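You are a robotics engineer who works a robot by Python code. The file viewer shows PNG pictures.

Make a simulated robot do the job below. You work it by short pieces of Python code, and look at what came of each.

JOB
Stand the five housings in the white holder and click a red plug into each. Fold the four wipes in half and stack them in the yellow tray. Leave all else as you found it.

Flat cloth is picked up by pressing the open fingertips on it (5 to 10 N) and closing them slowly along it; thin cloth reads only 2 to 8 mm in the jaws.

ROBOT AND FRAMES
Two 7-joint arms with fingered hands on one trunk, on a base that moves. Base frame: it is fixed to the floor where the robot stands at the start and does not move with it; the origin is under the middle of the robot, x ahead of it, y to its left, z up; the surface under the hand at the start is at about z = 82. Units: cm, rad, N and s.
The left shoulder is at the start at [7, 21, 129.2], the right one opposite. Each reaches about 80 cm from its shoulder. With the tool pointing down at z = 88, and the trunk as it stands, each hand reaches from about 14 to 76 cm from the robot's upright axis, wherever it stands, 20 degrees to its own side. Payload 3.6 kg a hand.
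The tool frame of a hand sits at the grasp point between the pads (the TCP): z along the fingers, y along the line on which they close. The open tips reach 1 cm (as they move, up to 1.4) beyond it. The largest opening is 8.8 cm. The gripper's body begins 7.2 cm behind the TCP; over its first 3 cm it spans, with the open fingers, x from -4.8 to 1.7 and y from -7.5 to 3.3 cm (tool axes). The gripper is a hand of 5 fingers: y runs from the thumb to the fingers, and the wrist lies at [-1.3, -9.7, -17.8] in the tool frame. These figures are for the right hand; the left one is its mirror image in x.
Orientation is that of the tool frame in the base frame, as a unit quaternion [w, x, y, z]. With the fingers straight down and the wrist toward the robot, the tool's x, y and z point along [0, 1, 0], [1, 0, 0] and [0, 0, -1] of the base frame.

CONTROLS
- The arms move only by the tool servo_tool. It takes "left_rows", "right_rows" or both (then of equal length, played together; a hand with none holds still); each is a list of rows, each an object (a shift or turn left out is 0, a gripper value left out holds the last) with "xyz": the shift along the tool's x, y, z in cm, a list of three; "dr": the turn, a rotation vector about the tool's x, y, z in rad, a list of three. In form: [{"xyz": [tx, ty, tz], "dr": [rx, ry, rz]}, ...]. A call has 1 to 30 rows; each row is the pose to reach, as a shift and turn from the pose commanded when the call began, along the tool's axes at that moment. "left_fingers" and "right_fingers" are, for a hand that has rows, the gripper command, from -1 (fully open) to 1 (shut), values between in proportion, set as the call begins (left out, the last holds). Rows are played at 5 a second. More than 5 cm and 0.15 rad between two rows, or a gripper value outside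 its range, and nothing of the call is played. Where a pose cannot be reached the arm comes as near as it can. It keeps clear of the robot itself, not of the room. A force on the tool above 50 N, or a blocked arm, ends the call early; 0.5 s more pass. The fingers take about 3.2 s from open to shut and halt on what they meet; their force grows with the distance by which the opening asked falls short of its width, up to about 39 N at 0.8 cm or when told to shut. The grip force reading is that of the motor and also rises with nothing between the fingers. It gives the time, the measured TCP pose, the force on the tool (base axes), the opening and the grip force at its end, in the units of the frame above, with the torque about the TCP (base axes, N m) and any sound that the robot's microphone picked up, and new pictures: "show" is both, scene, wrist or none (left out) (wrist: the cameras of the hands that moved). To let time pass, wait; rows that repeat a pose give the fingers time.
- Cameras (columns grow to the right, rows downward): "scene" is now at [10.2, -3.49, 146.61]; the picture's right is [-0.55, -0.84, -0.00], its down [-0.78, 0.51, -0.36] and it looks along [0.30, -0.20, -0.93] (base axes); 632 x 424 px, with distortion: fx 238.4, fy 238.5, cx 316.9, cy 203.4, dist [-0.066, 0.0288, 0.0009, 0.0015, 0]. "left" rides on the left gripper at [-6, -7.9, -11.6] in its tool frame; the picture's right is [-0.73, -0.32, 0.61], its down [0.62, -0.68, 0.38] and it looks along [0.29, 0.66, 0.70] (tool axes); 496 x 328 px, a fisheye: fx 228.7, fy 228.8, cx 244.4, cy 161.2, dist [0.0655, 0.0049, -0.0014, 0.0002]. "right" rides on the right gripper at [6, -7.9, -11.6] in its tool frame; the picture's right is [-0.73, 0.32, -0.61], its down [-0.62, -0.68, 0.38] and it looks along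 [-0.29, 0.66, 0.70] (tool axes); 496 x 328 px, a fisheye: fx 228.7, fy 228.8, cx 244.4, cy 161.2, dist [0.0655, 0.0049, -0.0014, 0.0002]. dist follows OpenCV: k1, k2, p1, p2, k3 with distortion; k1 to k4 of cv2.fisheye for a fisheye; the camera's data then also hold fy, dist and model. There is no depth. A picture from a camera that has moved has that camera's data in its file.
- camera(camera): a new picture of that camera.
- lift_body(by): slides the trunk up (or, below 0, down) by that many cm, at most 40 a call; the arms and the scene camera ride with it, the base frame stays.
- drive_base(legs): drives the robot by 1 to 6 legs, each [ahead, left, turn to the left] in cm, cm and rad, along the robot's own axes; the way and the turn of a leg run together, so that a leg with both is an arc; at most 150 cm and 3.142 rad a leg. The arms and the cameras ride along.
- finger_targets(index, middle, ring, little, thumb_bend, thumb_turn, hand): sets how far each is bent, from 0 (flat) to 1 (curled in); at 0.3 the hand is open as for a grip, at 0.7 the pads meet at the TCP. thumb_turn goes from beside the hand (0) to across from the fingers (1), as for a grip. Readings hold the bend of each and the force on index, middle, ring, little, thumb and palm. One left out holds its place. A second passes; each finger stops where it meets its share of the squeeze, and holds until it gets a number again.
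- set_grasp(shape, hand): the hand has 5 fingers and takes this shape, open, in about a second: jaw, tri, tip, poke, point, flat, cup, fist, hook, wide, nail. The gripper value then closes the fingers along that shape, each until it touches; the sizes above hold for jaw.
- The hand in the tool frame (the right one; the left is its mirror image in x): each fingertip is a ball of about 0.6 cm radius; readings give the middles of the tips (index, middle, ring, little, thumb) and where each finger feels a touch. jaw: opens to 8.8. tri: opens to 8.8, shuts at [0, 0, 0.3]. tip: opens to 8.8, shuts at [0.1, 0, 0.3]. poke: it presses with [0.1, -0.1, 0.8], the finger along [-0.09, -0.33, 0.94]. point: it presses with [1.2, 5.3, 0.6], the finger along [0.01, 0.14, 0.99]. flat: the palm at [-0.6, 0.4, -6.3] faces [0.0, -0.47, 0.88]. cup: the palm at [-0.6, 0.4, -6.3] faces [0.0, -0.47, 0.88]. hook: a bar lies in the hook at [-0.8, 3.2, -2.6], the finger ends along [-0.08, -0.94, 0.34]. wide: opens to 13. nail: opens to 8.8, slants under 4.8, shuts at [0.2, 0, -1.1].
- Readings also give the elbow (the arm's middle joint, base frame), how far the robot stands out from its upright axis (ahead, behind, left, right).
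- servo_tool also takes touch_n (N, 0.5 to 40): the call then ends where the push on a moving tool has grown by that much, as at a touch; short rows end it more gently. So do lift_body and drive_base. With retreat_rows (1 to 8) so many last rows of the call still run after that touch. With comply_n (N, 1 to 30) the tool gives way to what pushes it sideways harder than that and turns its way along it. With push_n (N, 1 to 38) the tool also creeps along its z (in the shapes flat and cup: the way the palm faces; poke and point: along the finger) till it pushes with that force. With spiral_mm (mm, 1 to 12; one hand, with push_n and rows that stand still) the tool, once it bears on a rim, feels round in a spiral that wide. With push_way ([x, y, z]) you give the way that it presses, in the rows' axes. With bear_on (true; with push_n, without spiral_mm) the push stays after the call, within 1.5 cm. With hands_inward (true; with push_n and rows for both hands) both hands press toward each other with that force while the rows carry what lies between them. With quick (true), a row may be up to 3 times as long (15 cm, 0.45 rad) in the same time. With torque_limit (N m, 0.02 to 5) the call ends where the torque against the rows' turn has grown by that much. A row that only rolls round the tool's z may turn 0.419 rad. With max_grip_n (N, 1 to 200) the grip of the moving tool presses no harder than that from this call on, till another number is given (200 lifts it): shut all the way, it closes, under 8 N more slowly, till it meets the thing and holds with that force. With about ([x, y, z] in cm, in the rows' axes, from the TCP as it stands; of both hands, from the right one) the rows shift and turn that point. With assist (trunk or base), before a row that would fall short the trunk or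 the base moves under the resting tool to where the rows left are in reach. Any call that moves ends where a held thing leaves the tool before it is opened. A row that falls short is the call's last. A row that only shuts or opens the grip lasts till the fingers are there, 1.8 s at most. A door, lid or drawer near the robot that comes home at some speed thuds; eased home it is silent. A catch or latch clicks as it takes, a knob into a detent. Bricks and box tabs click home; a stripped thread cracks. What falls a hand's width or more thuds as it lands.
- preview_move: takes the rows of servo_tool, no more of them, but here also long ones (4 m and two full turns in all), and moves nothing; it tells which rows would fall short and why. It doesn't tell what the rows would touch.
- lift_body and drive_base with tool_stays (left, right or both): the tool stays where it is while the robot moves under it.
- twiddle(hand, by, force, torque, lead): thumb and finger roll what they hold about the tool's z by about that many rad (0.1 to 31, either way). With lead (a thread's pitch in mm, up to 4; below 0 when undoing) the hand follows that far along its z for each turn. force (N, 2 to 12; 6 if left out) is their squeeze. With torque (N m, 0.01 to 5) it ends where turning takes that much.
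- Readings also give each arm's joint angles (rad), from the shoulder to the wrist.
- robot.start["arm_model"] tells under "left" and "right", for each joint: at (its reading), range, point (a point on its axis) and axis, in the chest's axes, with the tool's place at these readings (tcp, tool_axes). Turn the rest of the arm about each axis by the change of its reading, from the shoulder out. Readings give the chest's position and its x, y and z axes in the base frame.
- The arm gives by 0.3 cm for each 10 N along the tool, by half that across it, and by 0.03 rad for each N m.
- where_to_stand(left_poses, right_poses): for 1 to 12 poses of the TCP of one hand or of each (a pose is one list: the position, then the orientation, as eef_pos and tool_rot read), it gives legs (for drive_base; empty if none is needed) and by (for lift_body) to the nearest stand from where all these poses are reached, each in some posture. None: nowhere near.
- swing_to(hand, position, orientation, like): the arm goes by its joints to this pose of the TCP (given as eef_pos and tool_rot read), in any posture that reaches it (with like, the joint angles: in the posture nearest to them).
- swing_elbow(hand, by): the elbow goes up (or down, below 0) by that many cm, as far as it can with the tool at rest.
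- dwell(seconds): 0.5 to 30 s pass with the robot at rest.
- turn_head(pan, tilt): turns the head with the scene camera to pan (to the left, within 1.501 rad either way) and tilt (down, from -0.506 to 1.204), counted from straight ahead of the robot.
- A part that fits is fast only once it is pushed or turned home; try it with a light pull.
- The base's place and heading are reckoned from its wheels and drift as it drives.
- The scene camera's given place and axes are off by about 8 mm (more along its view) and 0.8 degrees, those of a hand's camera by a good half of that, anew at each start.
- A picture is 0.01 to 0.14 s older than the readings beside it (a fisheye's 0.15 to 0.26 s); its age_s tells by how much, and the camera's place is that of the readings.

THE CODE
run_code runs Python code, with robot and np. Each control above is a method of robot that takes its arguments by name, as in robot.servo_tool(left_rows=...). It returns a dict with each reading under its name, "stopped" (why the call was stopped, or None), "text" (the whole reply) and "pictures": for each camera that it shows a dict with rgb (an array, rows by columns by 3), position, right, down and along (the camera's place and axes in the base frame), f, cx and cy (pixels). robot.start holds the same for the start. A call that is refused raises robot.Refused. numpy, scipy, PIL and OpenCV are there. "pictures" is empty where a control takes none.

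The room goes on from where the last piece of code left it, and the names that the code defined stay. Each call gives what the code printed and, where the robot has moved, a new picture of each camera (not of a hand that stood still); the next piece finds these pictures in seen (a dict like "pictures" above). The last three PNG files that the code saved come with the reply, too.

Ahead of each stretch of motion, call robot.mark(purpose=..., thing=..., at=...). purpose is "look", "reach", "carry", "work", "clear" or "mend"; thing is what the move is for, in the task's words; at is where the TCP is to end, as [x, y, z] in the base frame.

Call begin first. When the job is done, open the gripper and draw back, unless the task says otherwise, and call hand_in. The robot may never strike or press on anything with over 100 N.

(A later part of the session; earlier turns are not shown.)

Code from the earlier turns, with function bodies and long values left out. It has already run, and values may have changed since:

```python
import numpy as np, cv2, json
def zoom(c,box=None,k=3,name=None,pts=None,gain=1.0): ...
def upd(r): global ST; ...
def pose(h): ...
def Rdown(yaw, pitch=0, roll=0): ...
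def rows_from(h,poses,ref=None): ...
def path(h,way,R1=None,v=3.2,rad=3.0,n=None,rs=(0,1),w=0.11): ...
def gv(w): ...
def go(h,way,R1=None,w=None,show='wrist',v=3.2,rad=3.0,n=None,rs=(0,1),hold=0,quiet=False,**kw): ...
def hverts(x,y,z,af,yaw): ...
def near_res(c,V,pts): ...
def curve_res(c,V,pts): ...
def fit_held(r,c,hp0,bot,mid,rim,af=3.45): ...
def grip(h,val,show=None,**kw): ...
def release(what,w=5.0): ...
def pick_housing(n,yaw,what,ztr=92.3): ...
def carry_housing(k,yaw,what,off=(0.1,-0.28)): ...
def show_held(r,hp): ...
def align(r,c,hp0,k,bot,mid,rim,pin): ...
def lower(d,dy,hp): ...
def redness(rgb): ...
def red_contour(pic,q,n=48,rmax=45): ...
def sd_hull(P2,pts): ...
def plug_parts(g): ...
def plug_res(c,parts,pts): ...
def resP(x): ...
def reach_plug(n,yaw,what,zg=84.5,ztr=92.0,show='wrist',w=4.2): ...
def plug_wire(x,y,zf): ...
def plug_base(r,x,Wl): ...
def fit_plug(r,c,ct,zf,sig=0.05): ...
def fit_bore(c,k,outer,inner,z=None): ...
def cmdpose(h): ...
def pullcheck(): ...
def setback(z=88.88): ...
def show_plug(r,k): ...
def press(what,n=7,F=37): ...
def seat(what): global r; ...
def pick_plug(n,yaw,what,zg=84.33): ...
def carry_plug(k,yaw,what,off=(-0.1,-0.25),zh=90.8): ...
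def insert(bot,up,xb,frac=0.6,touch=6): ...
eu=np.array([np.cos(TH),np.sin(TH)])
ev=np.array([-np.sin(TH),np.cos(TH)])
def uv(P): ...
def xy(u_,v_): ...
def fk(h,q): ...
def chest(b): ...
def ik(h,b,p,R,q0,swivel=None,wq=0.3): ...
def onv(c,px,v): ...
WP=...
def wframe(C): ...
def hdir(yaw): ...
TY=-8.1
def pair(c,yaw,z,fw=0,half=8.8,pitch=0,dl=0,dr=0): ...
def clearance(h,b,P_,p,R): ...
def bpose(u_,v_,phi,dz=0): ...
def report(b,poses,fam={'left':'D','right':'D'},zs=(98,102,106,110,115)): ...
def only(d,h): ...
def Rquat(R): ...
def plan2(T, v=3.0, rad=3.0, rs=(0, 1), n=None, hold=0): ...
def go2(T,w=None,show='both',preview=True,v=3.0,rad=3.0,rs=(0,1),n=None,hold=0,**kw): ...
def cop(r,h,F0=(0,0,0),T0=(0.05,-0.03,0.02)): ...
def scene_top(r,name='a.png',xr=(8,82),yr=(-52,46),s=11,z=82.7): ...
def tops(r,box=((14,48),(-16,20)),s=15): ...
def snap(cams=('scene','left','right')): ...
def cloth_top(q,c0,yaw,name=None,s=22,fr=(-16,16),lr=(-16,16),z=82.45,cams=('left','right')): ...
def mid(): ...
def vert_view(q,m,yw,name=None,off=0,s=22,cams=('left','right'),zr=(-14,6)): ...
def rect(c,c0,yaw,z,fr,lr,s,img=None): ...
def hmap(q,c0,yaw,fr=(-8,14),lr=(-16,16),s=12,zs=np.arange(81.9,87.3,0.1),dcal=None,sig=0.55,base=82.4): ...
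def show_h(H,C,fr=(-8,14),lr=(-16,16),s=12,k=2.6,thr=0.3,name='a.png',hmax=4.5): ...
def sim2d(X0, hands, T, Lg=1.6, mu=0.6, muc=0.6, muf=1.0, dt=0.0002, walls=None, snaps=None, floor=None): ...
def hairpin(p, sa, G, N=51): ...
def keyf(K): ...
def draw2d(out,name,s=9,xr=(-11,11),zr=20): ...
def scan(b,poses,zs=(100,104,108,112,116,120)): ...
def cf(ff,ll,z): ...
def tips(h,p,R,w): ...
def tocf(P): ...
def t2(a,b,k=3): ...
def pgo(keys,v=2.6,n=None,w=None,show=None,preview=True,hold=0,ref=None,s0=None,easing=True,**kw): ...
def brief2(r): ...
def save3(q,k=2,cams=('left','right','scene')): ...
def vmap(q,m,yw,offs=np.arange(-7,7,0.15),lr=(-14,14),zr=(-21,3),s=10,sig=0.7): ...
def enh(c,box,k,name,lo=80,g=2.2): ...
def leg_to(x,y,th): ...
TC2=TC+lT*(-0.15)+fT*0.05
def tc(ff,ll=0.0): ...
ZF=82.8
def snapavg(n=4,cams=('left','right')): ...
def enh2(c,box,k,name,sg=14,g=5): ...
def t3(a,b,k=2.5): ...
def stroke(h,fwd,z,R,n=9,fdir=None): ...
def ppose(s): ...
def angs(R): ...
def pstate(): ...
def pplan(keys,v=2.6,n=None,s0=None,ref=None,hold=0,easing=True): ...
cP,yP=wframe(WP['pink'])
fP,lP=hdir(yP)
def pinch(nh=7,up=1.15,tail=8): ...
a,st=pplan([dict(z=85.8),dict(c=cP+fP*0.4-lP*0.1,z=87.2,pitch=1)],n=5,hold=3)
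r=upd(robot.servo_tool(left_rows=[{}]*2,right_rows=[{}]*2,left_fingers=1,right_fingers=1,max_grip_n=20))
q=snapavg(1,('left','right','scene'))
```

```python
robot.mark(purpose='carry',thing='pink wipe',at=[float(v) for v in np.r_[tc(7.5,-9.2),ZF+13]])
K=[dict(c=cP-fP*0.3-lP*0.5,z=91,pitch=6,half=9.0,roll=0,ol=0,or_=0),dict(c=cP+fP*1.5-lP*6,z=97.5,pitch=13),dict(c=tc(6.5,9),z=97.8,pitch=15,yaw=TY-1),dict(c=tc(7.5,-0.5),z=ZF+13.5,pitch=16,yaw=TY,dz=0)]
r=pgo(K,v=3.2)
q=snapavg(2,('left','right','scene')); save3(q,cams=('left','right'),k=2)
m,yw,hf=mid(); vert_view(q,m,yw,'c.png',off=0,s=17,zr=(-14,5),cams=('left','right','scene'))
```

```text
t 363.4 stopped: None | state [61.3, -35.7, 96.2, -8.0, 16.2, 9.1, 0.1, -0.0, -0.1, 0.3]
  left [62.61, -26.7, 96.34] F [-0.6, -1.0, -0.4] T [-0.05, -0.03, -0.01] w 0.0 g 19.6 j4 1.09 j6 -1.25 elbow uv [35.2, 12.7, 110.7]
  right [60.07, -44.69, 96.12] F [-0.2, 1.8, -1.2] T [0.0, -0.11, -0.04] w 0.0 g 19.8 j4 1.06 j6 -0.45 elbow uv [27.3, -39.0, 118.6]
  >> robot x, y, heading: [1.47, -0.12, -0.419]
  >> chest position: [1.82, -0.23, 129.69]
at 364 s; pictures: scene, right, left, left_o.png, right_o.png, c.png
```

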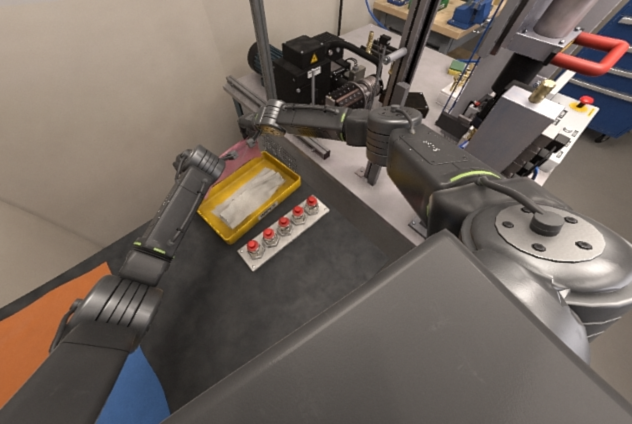

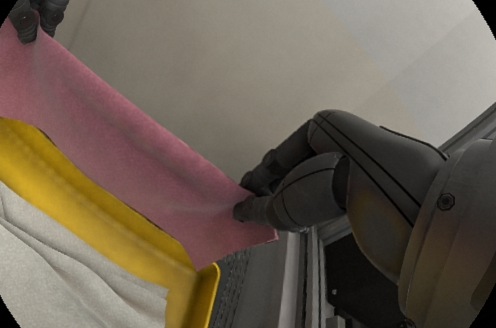

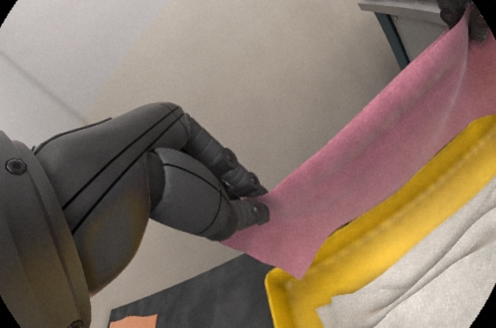

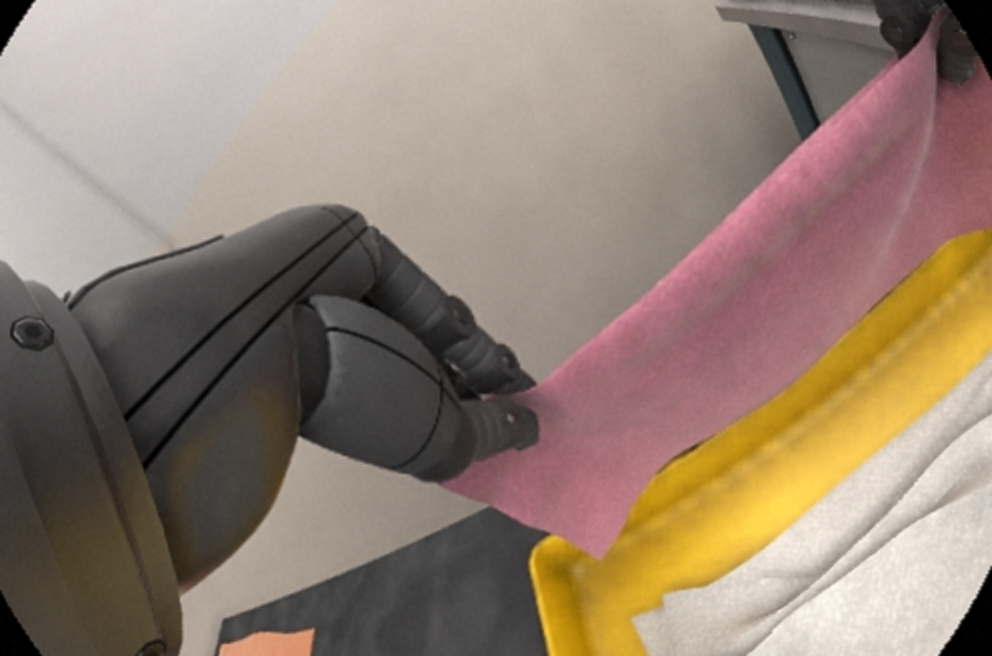

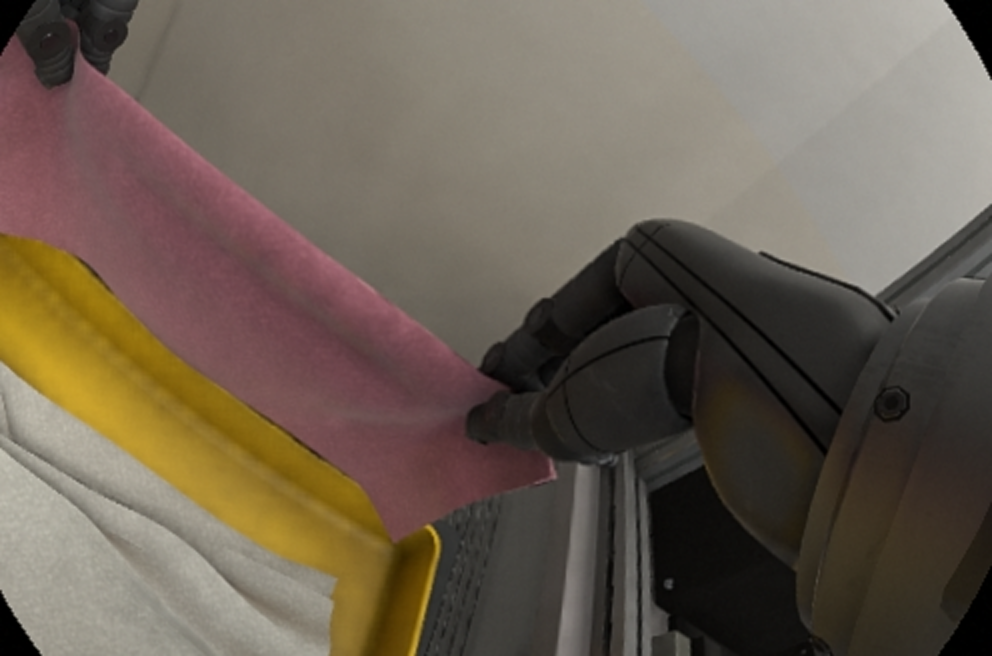

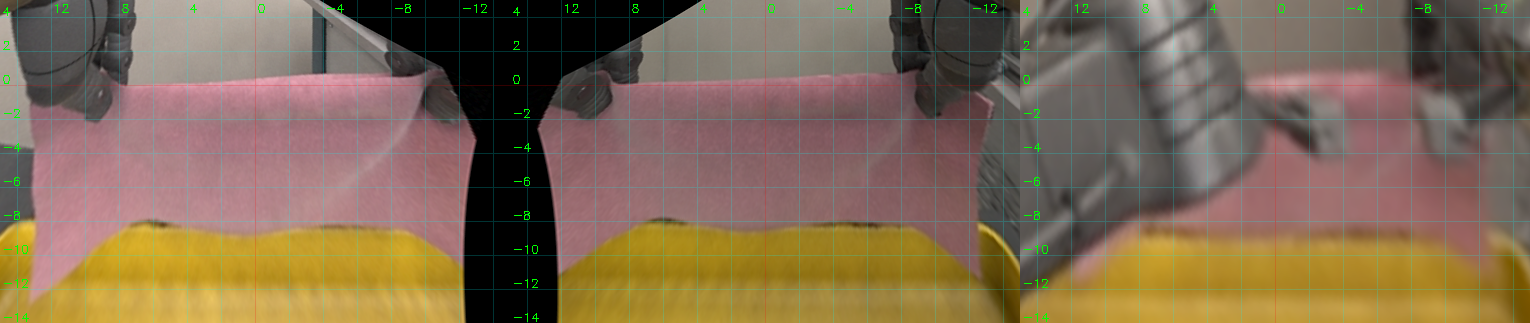

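```python
r=upd(robot.swing_elbow(hand='right',by=-9)); brief2(r)
robot.mark(purpose='carry',thing='pink wipe',at=[float(v) for v in np.r_[tc(-3.6,-9.9),ZF+2.9]])
KD=[dict(c=tc(7.7,-0.8),z=ZF+10.6,pitch=16,yaw=TY,ol=0,or_=0,roll=0,dz=0),dict(c=tc(5,-0.8),z=ZF+9.4),dict(c=tc(2,-0.8),z=ZF+7.8),dict(c=tc(-1.3,-0.8),z=ZF+5.2,pitch=15),dict(c=tc(-3.5,-0.8),z=ZF+3.0,pitch=14)]
r=pgo(KD,v=1.5)
q=snapavg(2,('left','right','scene')); save3(q,cams=('left','right'),k=2.5)
cloth_top(q,TC2,TY,'a.png',s=16,fr=(-12,12),lr=(-17,17),z=ZF+0.5,cams=('left','right','scene'))
```

```text
t 365.1 stopped: None | state [61.3, -35.6, 96.2, -7.9, 16.1, 9.0, 0.2, -0.2, -0.3, 0.4]
  left [62.58, -26.68, 96.34] F [-0.7, 0.1, -0.3] T [-0.09, -0.06, -0.05] w 0.0 g 19.7 j4 1.09 j6 -1.25 elbow uv [35.2, 12.7, 110.7]
  right [60.09, -44.6, 96.01] F [0.1, 0.8, -1.0] T [-0.01, -0.08, 0.0] w 0.0 g 19.8 j4 1.06 j6 -0.75 elbow uv [25.4, -32.6, 109.9]
  >> robot x, y, heading: [1.47, -0.12, -0.419]
  >> chest position: [1.83, -0.19, 129.72]
t 369.8 stopped: None | state [50.4, -34.1, 85.8, -8.2, 13.9, 9.1, -0.1, 0.2, 0.1, -0.0]
  left [51.7, -25.09, 85.8] F [-1.4, -1.7, 0.1] T [0.01, -0.11, 0.06] w 0.0 g 19.7 j4 1.21 j6 -1.31 elbow uv [30.0, 14.2, 105.3]
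  right [49.12, -43.06, 85.9] F [0.1, 1.0, -0.8] T [0.03, -0.08, 0.02] w 0.0 g 20.5 j4 1.36 j6 -0.66 elbow uv [15.2, -34.9, 104.1]
  >> robot x, y, heading: [1.47, -0.12, -0.419]
  >> chest position: [1.71, -0.2, 129.68]
at 370 s; pictures: scene, right, left, left_o.png, right_o.png, a.png
```

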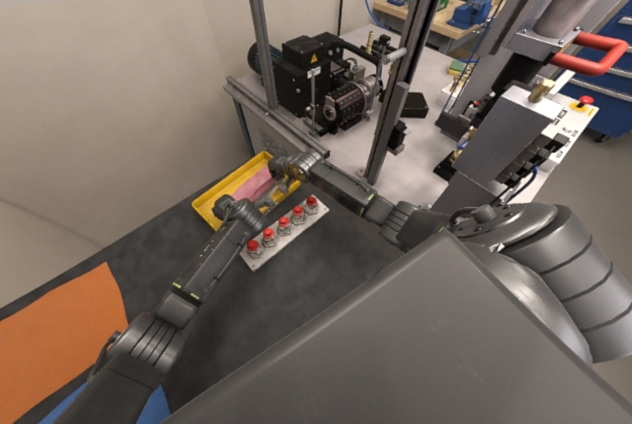

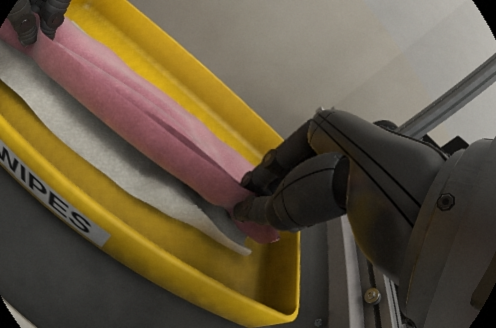

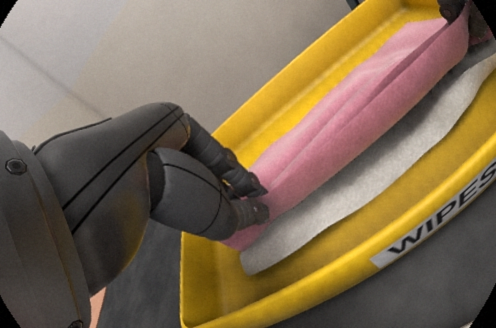

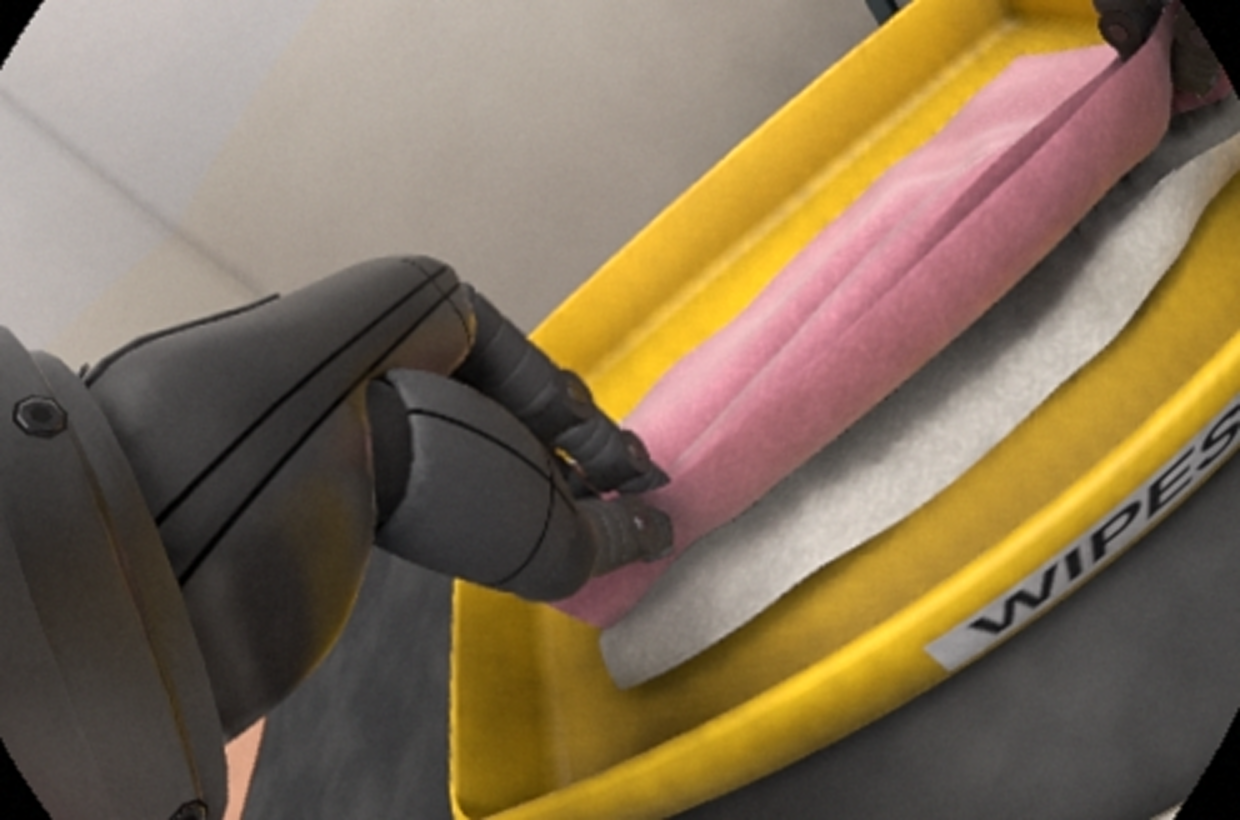

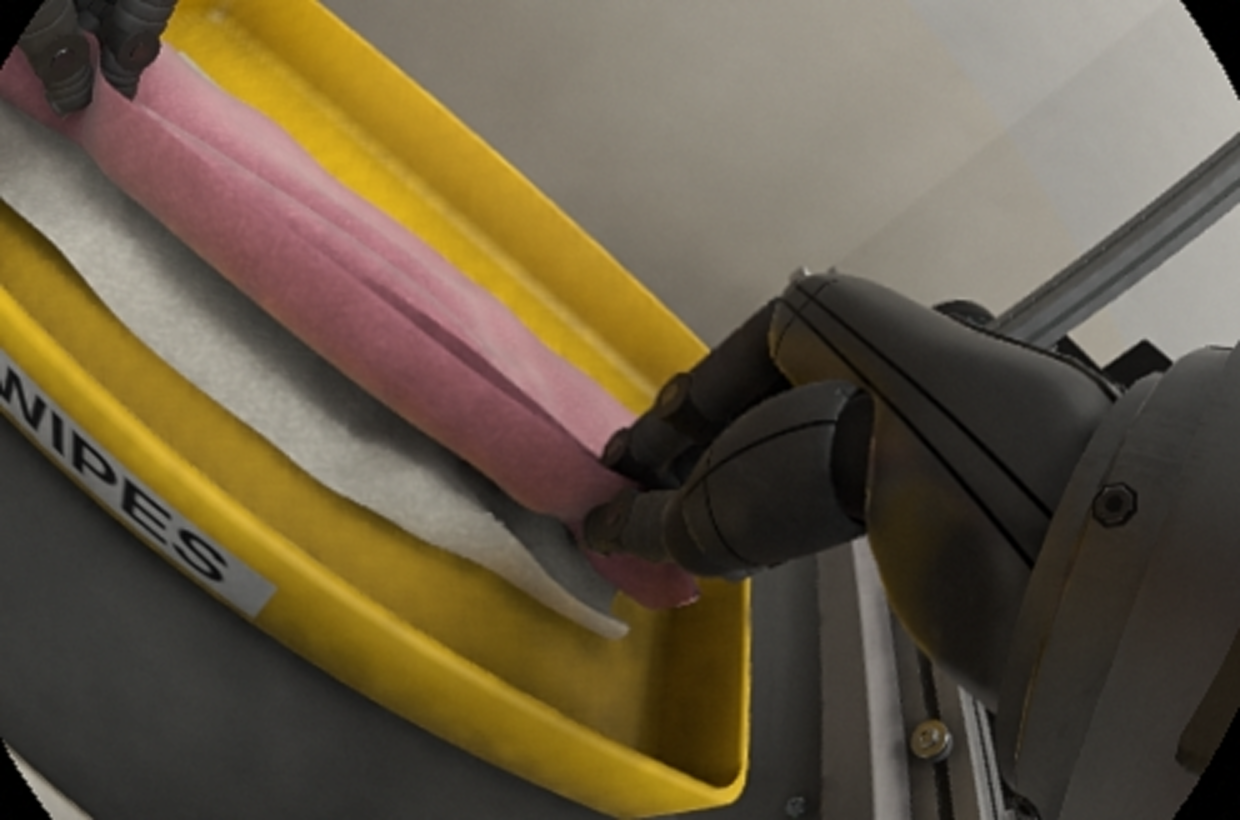

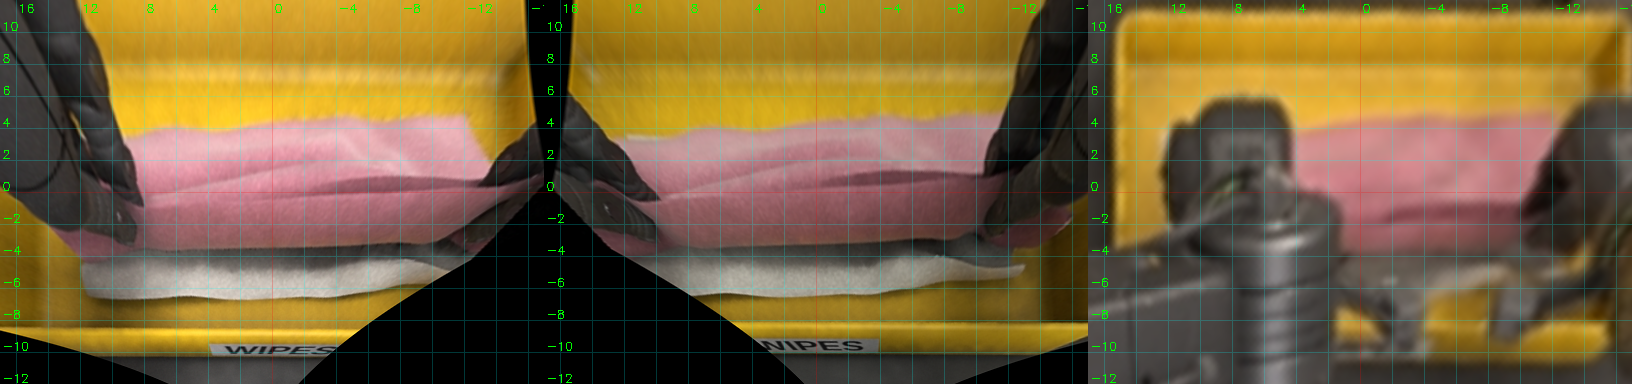

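```python
robot.mark(purpose='clear',thing='pink wipe',at=[float(v) for v in np.r_[tc(-3,-9.9),ZF+8.5]])
a,st=pplan([dict(c=tc(-4.0,-0.8),z=ZF+2.8,pitch=12),dict(c=tc(-5.3,-0.8),z=ZF+3.4,pitch=8),dict(c=tc(-6.0,-0.8),z=ZF+4.6,pitch=8)],n=8)
a={k:[{}]+v for k,v in a.items()}
t=robot.preview_move(**a)['text']; print(t[:200]); assert t.startswith('every')
r=upd(robot.servo_tool(**a,left_fingers=gv(2.2),right_fingers=gv(2.2))); brief2(r)
r=pgo([dict(c=tc(-4.5,-0.6),z=ZF+7,pitch=10),dict(c=tc(-1.5,1),z=ZF+8.5,pitch=9)],v=2.6)
q=snapavg(2,('left','right','scene')); save3(q,cams=('left','right'),k=2.5)
cloth_top(q,TC2,TY,'a.png',s=16,fr=(-12,12),lr=(-17,17),z=ZF+1.0,cams=('left','right','scene'))
```

```text
every row is in reach
left fingertips at the last pose, as now bent (base frame): [[49.2, -25.5, 87.1], [49.2, -23.7, 87.1], [49.4, -22.5, 87.4], [49.5, -21.3, 88.4], [48.4, -24.8, 87.0]]
right finger
t 372.7 stopped: None | state [47.8, -33.8, 87.4, -8.2, 7.9, 9.1, -0.0, 0.3, 0.1, -0.3]
  left [49.13, -24.8, 87.33] F [-0.4, 0.2, -0.8] T [-0.01, -0.1, -0.01] w 2.42 g 0.1 j4 1.33 j6 -1.42 elbow uv [29.1, 14.4, 104.6]
  right [46.54, -42.85, 87.42] F [-0.2, 0.2, -1.0] T [-0.01, -0.1, -0.03] w 2.35 g 0.1 j4 1.49 j6 -0.85 elbow uv [14.3, -36.2, 104.4]
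  >> robot x, y, heading: [1.47, -0.12, -0.419]
  >> chest position: [1.68, -0.2, 129.67]
t 374.1 stopped: None | state [52.6, -32.7, 91.4, -8.2, 9.0, 9.1, -0.0, 0.3, 0.1, -0.1]
  left [53.9, -23.72, 91.31] F [-0.3, 0.1, -0.5] T [-0.03, -0.06, -0.01] w 2.42 g 0.0 j4 1.37 j6 -1.40 elbow uv [29.7, 14.6, 105.0]
  right [51.31, -41.72, 91.39] F [-0.7, -0.2, -0.9] T [0.02, -0.15, 0.0] w 2.35 g 0.1 j4 1.43 j6 -0.92 elbow uv [18.4, -34.6, 105.5]
  >> robot x, y, heading: [1.46, -0.12, -0.419]
  >> chest position: [1.71, -0.21, 129.71]
at 374 s; pictures: scene, right, left, left_o.png, right_o.png, a.png
```

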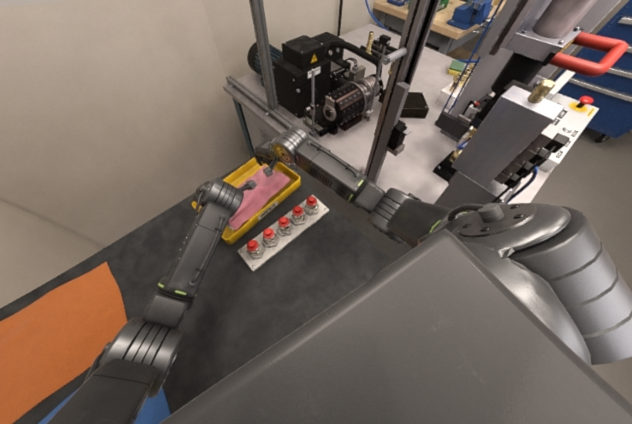

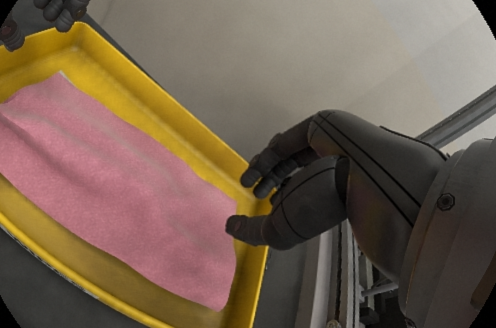

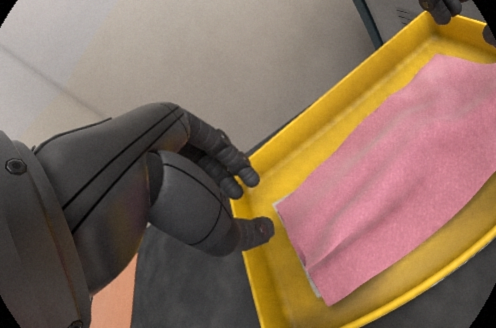

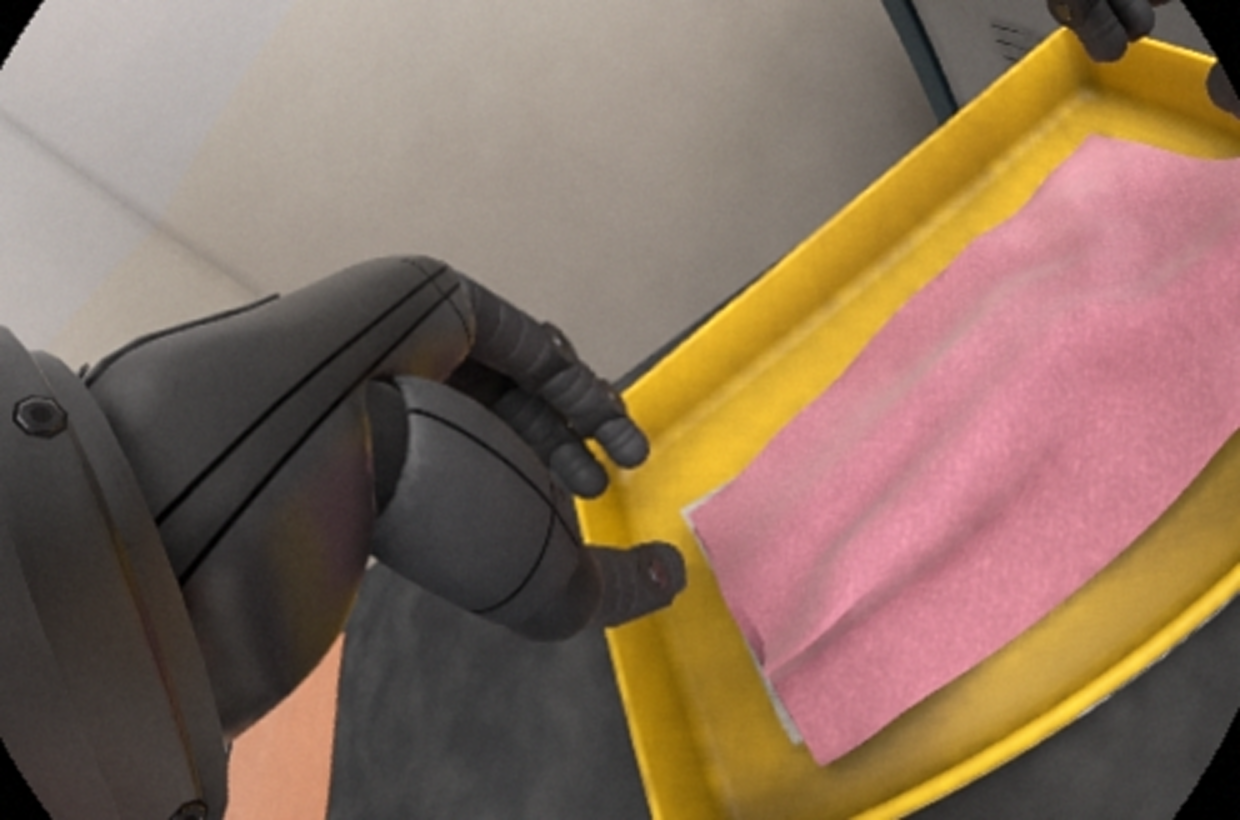

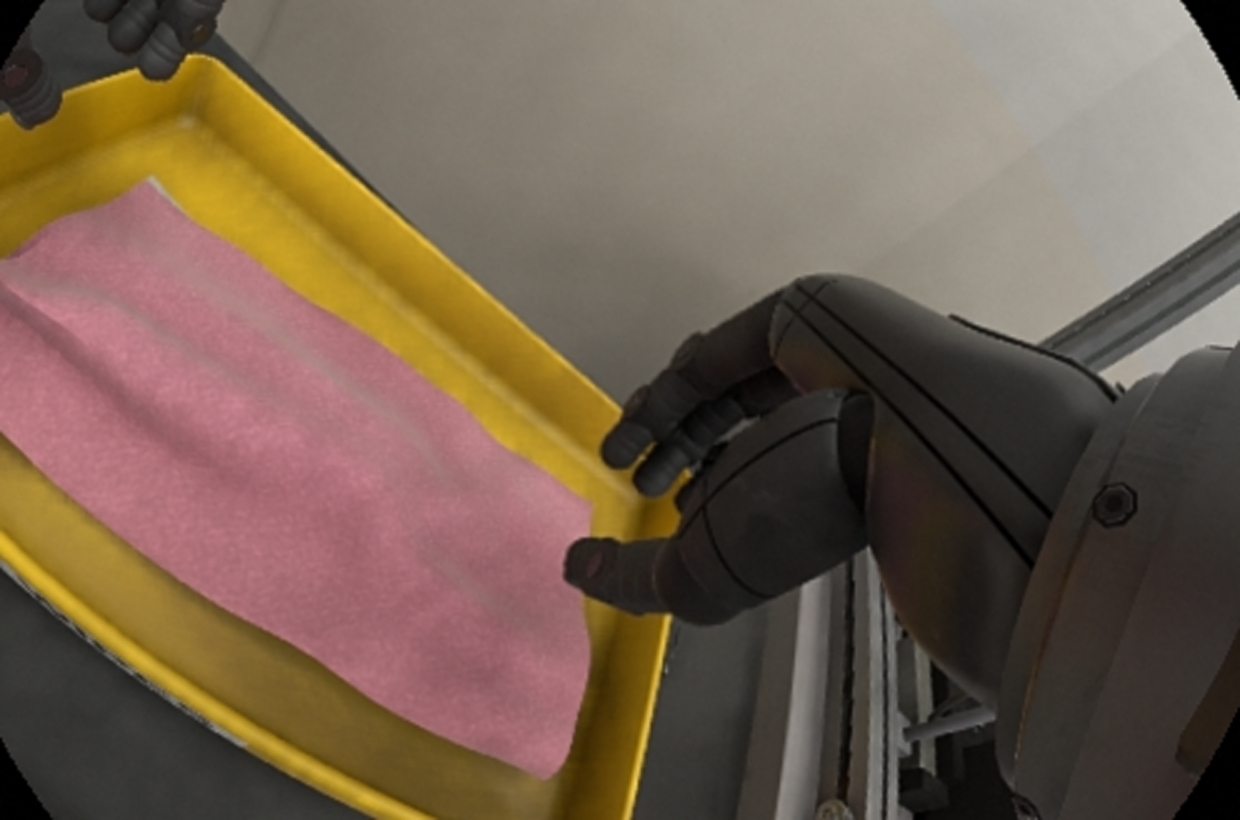

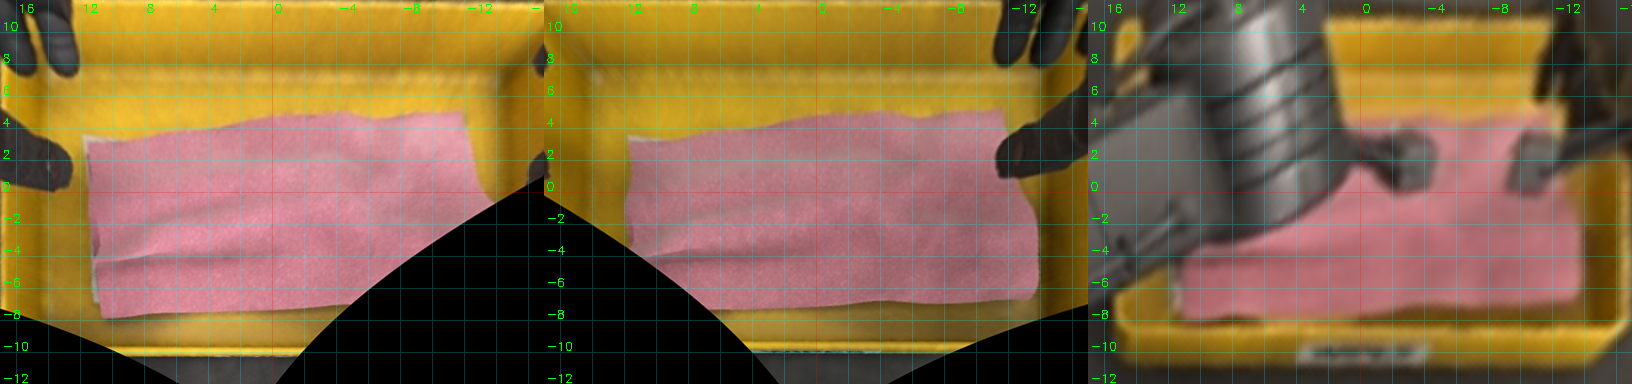

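```python
cO,yO=wframe(WP['orange']); fO,lO=hdir(yO); print(cO,yO,uv(cO[None]))
bB=(1.46,-0.12,-0.419,0.5)
scan(bB,{'left':(np.r_[cO-lO*9.3,83.0],Rdown(yO+2,1))},zs=(104,108,112,116,120))
robot.mark(purpose='reach',thing='orange wipe',at=[float(v) for v in np.r_[cO-lO*9.3,83.0]])
r=go('left',[np.r_[tc(0.5,22),90.5]],Rdown(-12,6),w=8.8,v=2.6,show=None,quiet=True); brief2(r)
q=snapavg(5,('left',)); zoom(q['pictures']['left'],(300,20,496,260),5,'b.png',gain=1.1)
```

```text
[64.1  22.25] -15.88205067575025 [56.942 36.898]
   left z99 u18 v22 j4 1.6 j6 -1.06 tab 9 | z103 u18 v33 j4 1.6 j6 -0.95 rail 7 | z106 u20 v39 j4 1.6 j6 -0.85 wall 6 | z110 u22 v42 j4 1.6 j6 -0.77 wall 3 | z114 u25 v43 j4 1.6 j6 -0.70 wall 2
t 376.6 stopped: None | state [54.4, -26.9, 90.9, -11.8, 7.6, 15.1, -0.5, -0.2, 3.7, -0.2]
  left [57.51, -12.18, 90.47] F [-1.5, -0.5, -0.9] T [0.03, -0.22, 0.08] w 8.76 g 0.2 j4 1.65 j6 -1.33 elbow uv [28.4, 25.2, 104.1]
  right [51.34, -41.68, 91.37] F [-0.8, -0.2, -0.9] T [0.02, -0.16, 0.0] w 2.35 g 0.1 j4 1.43 j6 -0.92 elbow uv [18.4, -34.6, 105.5]
  >> robot x, y, heading: [1.47, -0.12, -0.419]
  >> chest position: [1.75, -0.13, 129.66]
at 377 s; pictures: scene, left, b.png
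```

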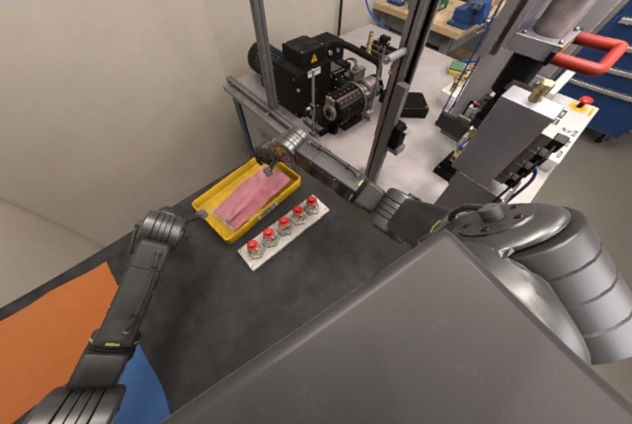

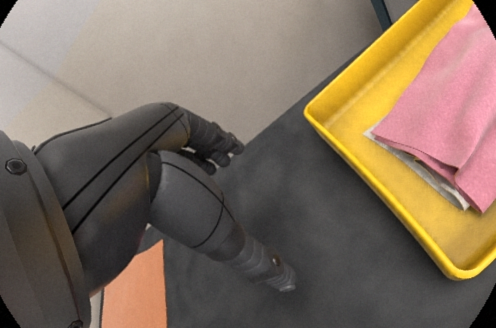

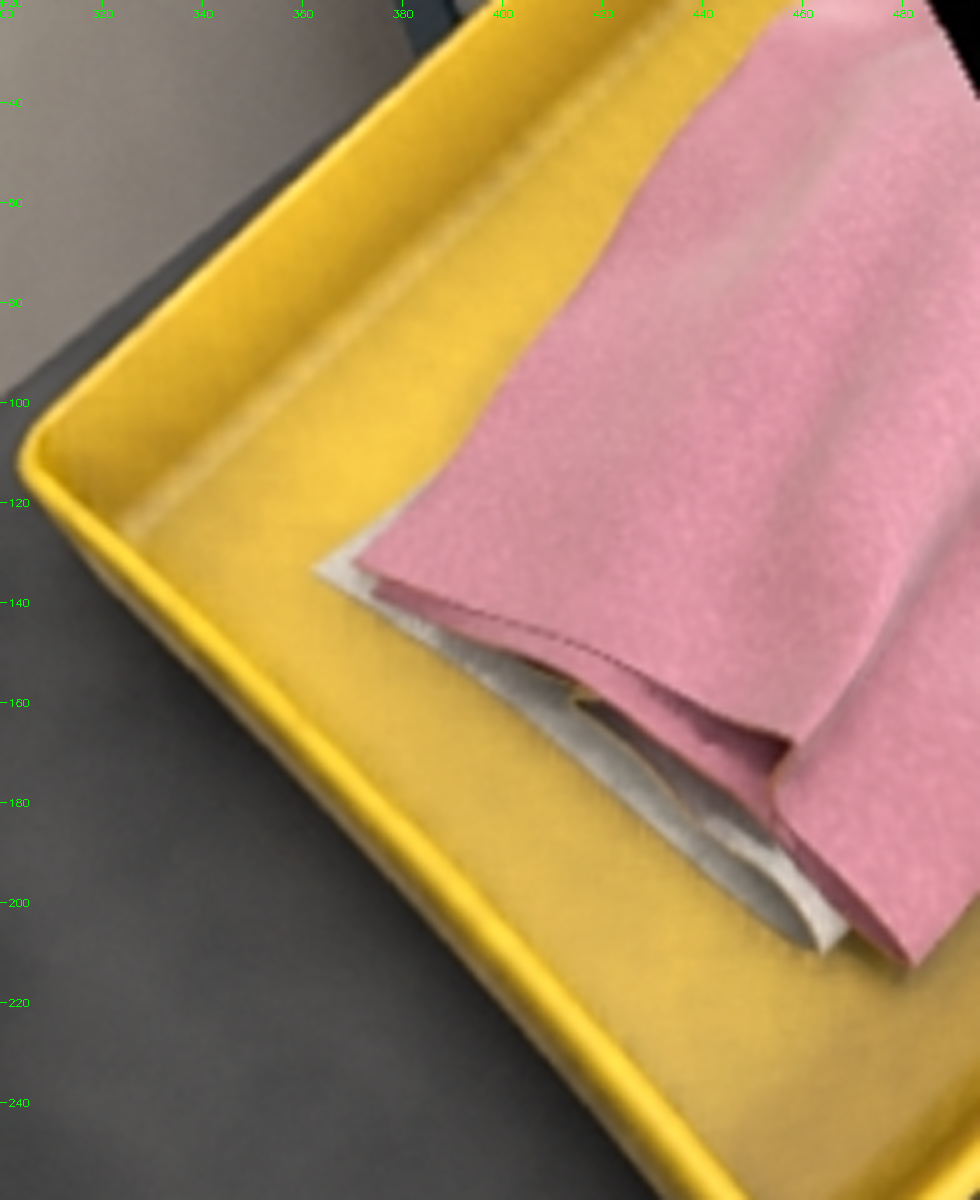

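```python
r=go('left',[np.r_[cO-lO*16,88.5],np.r_[cO-lO*9.6,86.0]],Rdown(yO+1,1),v=3.0,show=None,quiet=True); brief2(r)
q=snapavg(2,('left','scene')); cloth_top(q,cO,yO,'a.png',s=18,fr=(-16,16),lr=(-18,16),z=82.5,cams=('left','scene'))
```

```text
t 380.3 stopped: None | state [56.4, -14.3, 88.6, -10.5, 5.2, 27.8, -2.8, -4.4, 2.4, 0.2]
  left [61.5, 12.98, 85.83] F [-0.5, -0.2, -0.1] T [0.0, -0.06, 0.01] w 8.76 g 0.0 j4 1.69 j6 -0.83 elbow uv [21.7, 42.6, 111.2]
  right [51.37, -41.61, 91.39] F [-0.7, -0.3, -0.8] T [0.03, -0.14, 0.0] w 2.35 g 0.1 j4 1.42 j6 -0.92 elbow uv [18.4, -34.6, 105.5]
  >> robot x, y, heading: [1.47, -0.12, -0.419]
  >> chest position: [1.75, 0.0, 129.71]
at 380 s; pictures: scene, left, a.png
```

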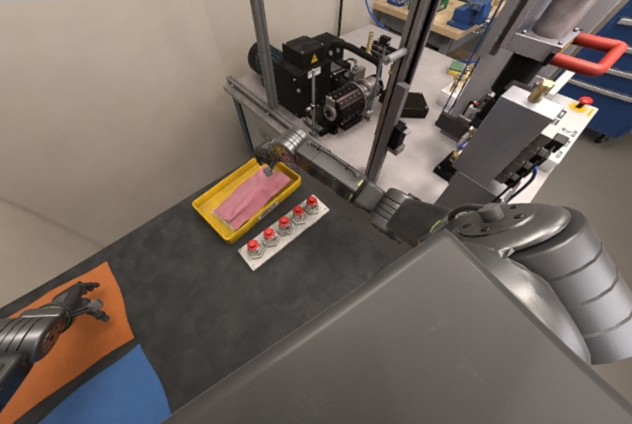

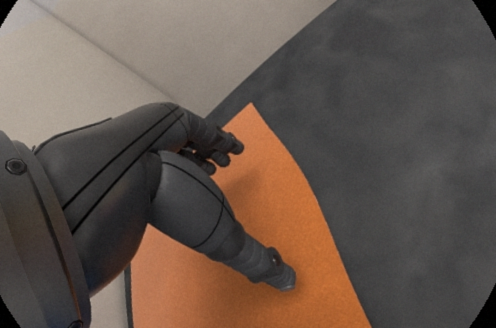

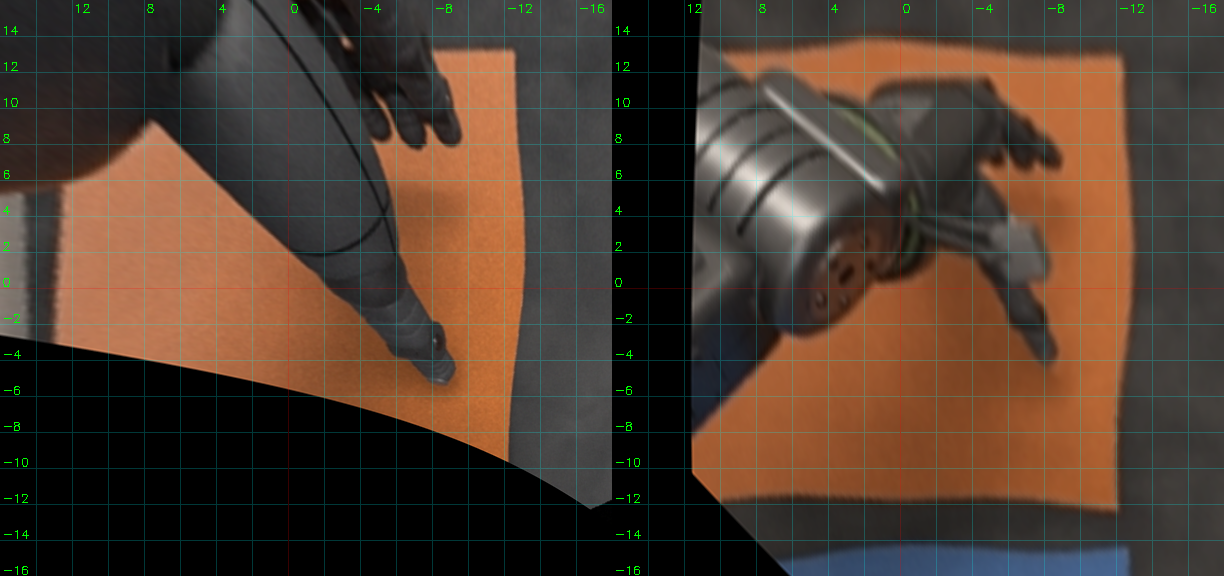

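```python
Ro=Rdown(yO,1.0)
r=go('left',[np.r_[cO+fO*0.6-lO*10.8,83.3]],Ro,n=4,show=None,quiet=True)
r=upd(robot.servo_tool(left_rows=[{}]*3,push_n=5)); brief2(r); print(cop(r,'left'))
robot.mark(purpose='carry',thing='orange wipe',at=[float(v) for v in np.r_[cO+fO*0.6-lO*10.8-ev*25.3-eu*1.0,83.0]])
p,R=pose('left'); ps=path('left',[p+np.r_[-ev*25.3-eu*1.0,0]],Rdown(yO+2,1.0),n=14)
a={'left_rows':rows_from('left',ps)}; t=robot.preview_move(**a)['text']; assert t.startswith('every'),t
r=upd(robot.servo_tool(**a,push_n=5)); brief2(r); print(cop(r,'left'))
q=snapavg(1,('left','scene')); scene_top(q,'b.png',xr=(25,85),yr=(-35,35),s=14); save3(q,cams=('left',))
```

```text
t 382.6 stopped: None | state [56.5, -15.0, 87.2, -11.0, 5.0, 27.2, -4.2, -4.9, 2.8, 0.0]
  left [61.68, 11.71, 82.91] F [-0.1, 0.9, 3.6] T [-0.03, -0.14, 0.03] w 8.75 g 0.1 j4 1.58 j6 -0.79 elbow uv [22.2, 40.7, 109.4]
  right [51.34, -41.62, 91.39] F [-0.8, -0.2, -0.7] T [0.02, -0.15, 0.01] w 2.35 g 0.1 j4 1.42 j6 -0.92 elbow uv [18.4, -34.6, 105.6]
  >> robot x, y, heading: [1.47, -0.12, -0.419]
  >> chest position: [1.69, -0.0, 129.72]
[-1.3  3.5]
t 386.0 stopped: None | state [53.0, -27.1, 87.2, -6.7, 5.3, 14.6, -4.3, -6.6, -1.4, -0.3]
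  left [54.72, -12.53, 82.89] F [0.6, 5.7, 6.8] T [-0.08, -0.4, 0.19] w 8.15 g 0.1 j4 1.48 j6 -1.19 elbow uv [25.7, 23.1, 102.3]
  right [51.31, -41.63, 91.41] F [-0.6, -0.2, -1.0] T [0.0, -0.15, 0.0] w 2.35 g 0.1 j4 1.42 j6 -0.92 elbow uv [18.5, -34.6, 105.6]
  >> robot x, y, heading: [1.47, -0.12, -0.419]
  >> chest position: [1.64, -0.01, 129.71]
[-0.6  5.7]
at 386 s; pictures: scene, left, b.png, left_o.png
```

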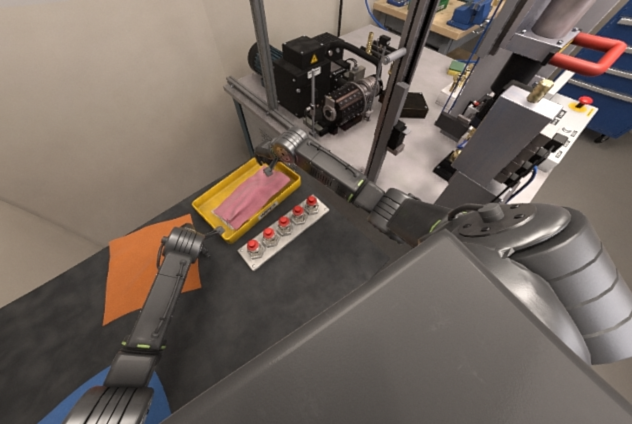

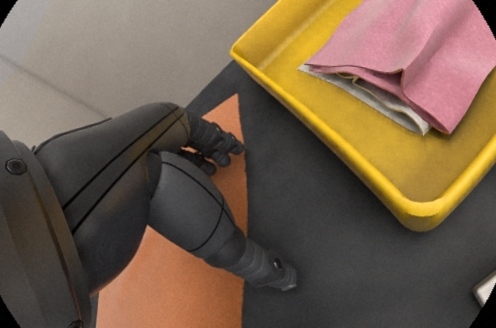

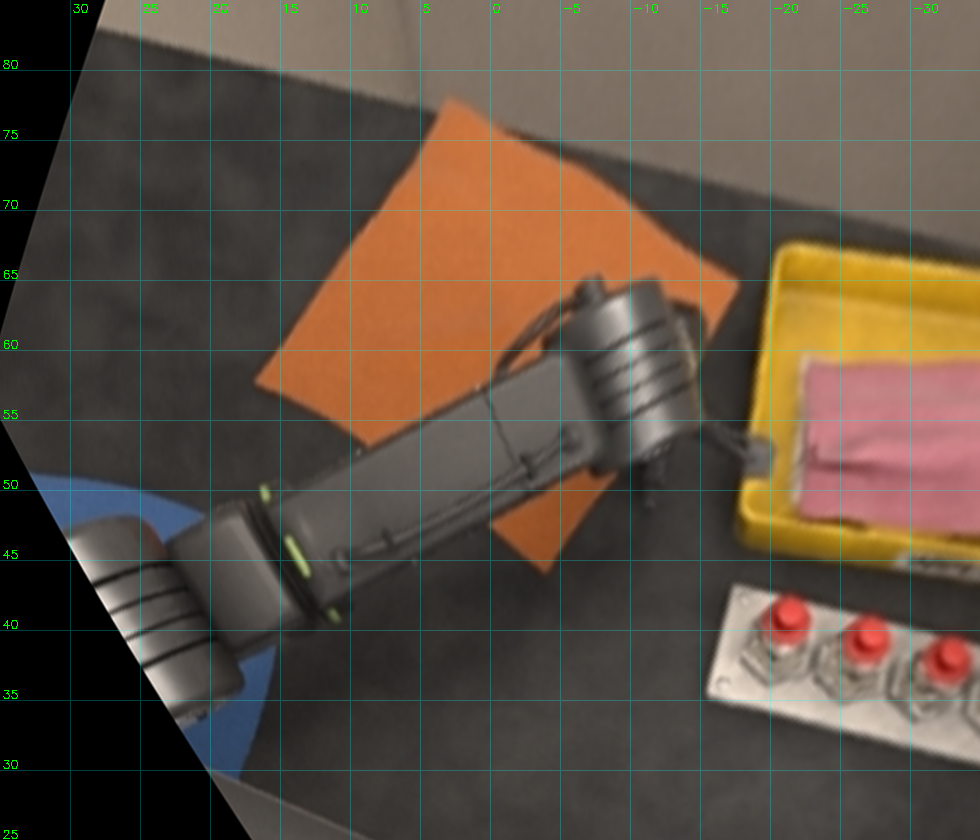

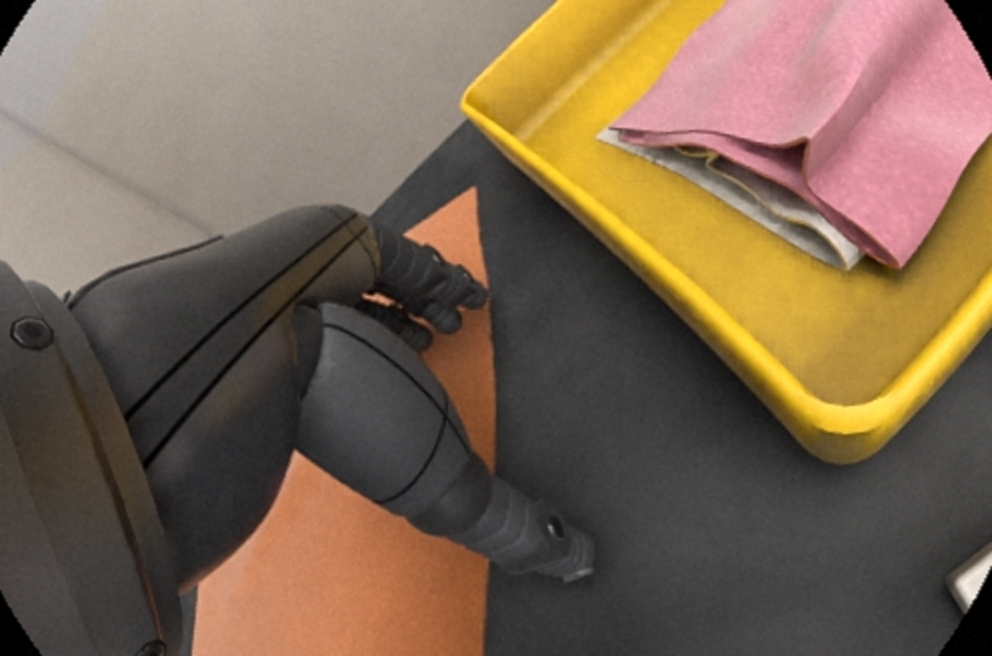

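```python
WP['orange2']=[(57.7,16.9),(78,3),(64.7,-17.8),(44.1,-3.9)]; cO,yO=wframe(WP['orange2']); fO,lO=hdir(yO); print(cO,yO)
P=pair(cO+fO*1.2,yO,82.8,half=8.8,pitch=1.3)
for dz in (0.5,-1.5): print(dz); scan((1.46,-0.12,-0.419,dz),P,zs=(104,112))
pl,Rl=pose('left'); pr,Rr=pose('right'); P=pair(cO+fO*1.0,yO,88.6,half=8.8,pitch=1.3)
T={'left':([pl+[0,0,3.5],pl+[2,3,5.5],P['left'][0]],P['left'][1]),'right':([np.r_[P['right'][0][:2]-lO*8,91],P['right'][0]],P['right'][1])}
print(robot.preview_move(**plan2(T,v=3.0))['text'][:300])
```

```text
[61.125 -0.45 ] -32.88810731004656
0.5
   left z102 u25 v22 j4 1.3 j6 -1.03 tab 12 | z106 u27 v34 j4 1.3 j6 -0.77 wall 11
   right fail
-1.5
   left z100 u25 v22 j4 1.3 j6 -1.10 tab 10 | z104 u26 v34 j4 1.3 j6 -0.84 wall 11
   right fail | z110 u28 v-12 j4 0.6 j6 -1.13 hous 12
every row is in reach
left fingertips at the last pose, as now bent (base frame): [[70.7, 3.0, 88.1], [71.6, 4.2, 88.0], [72.4, 5.4, 88.2], [72.9, 6.6, 89.9], [62.8, 8.9, 88.1]]
right fingertips at the last pose, as now bent (base frame): [[58.8, -9.0, 88.2], [58.0, -10.2, 88.2], [57.3, -11.4, 88.5]
at 389 s; pictures: scene
```

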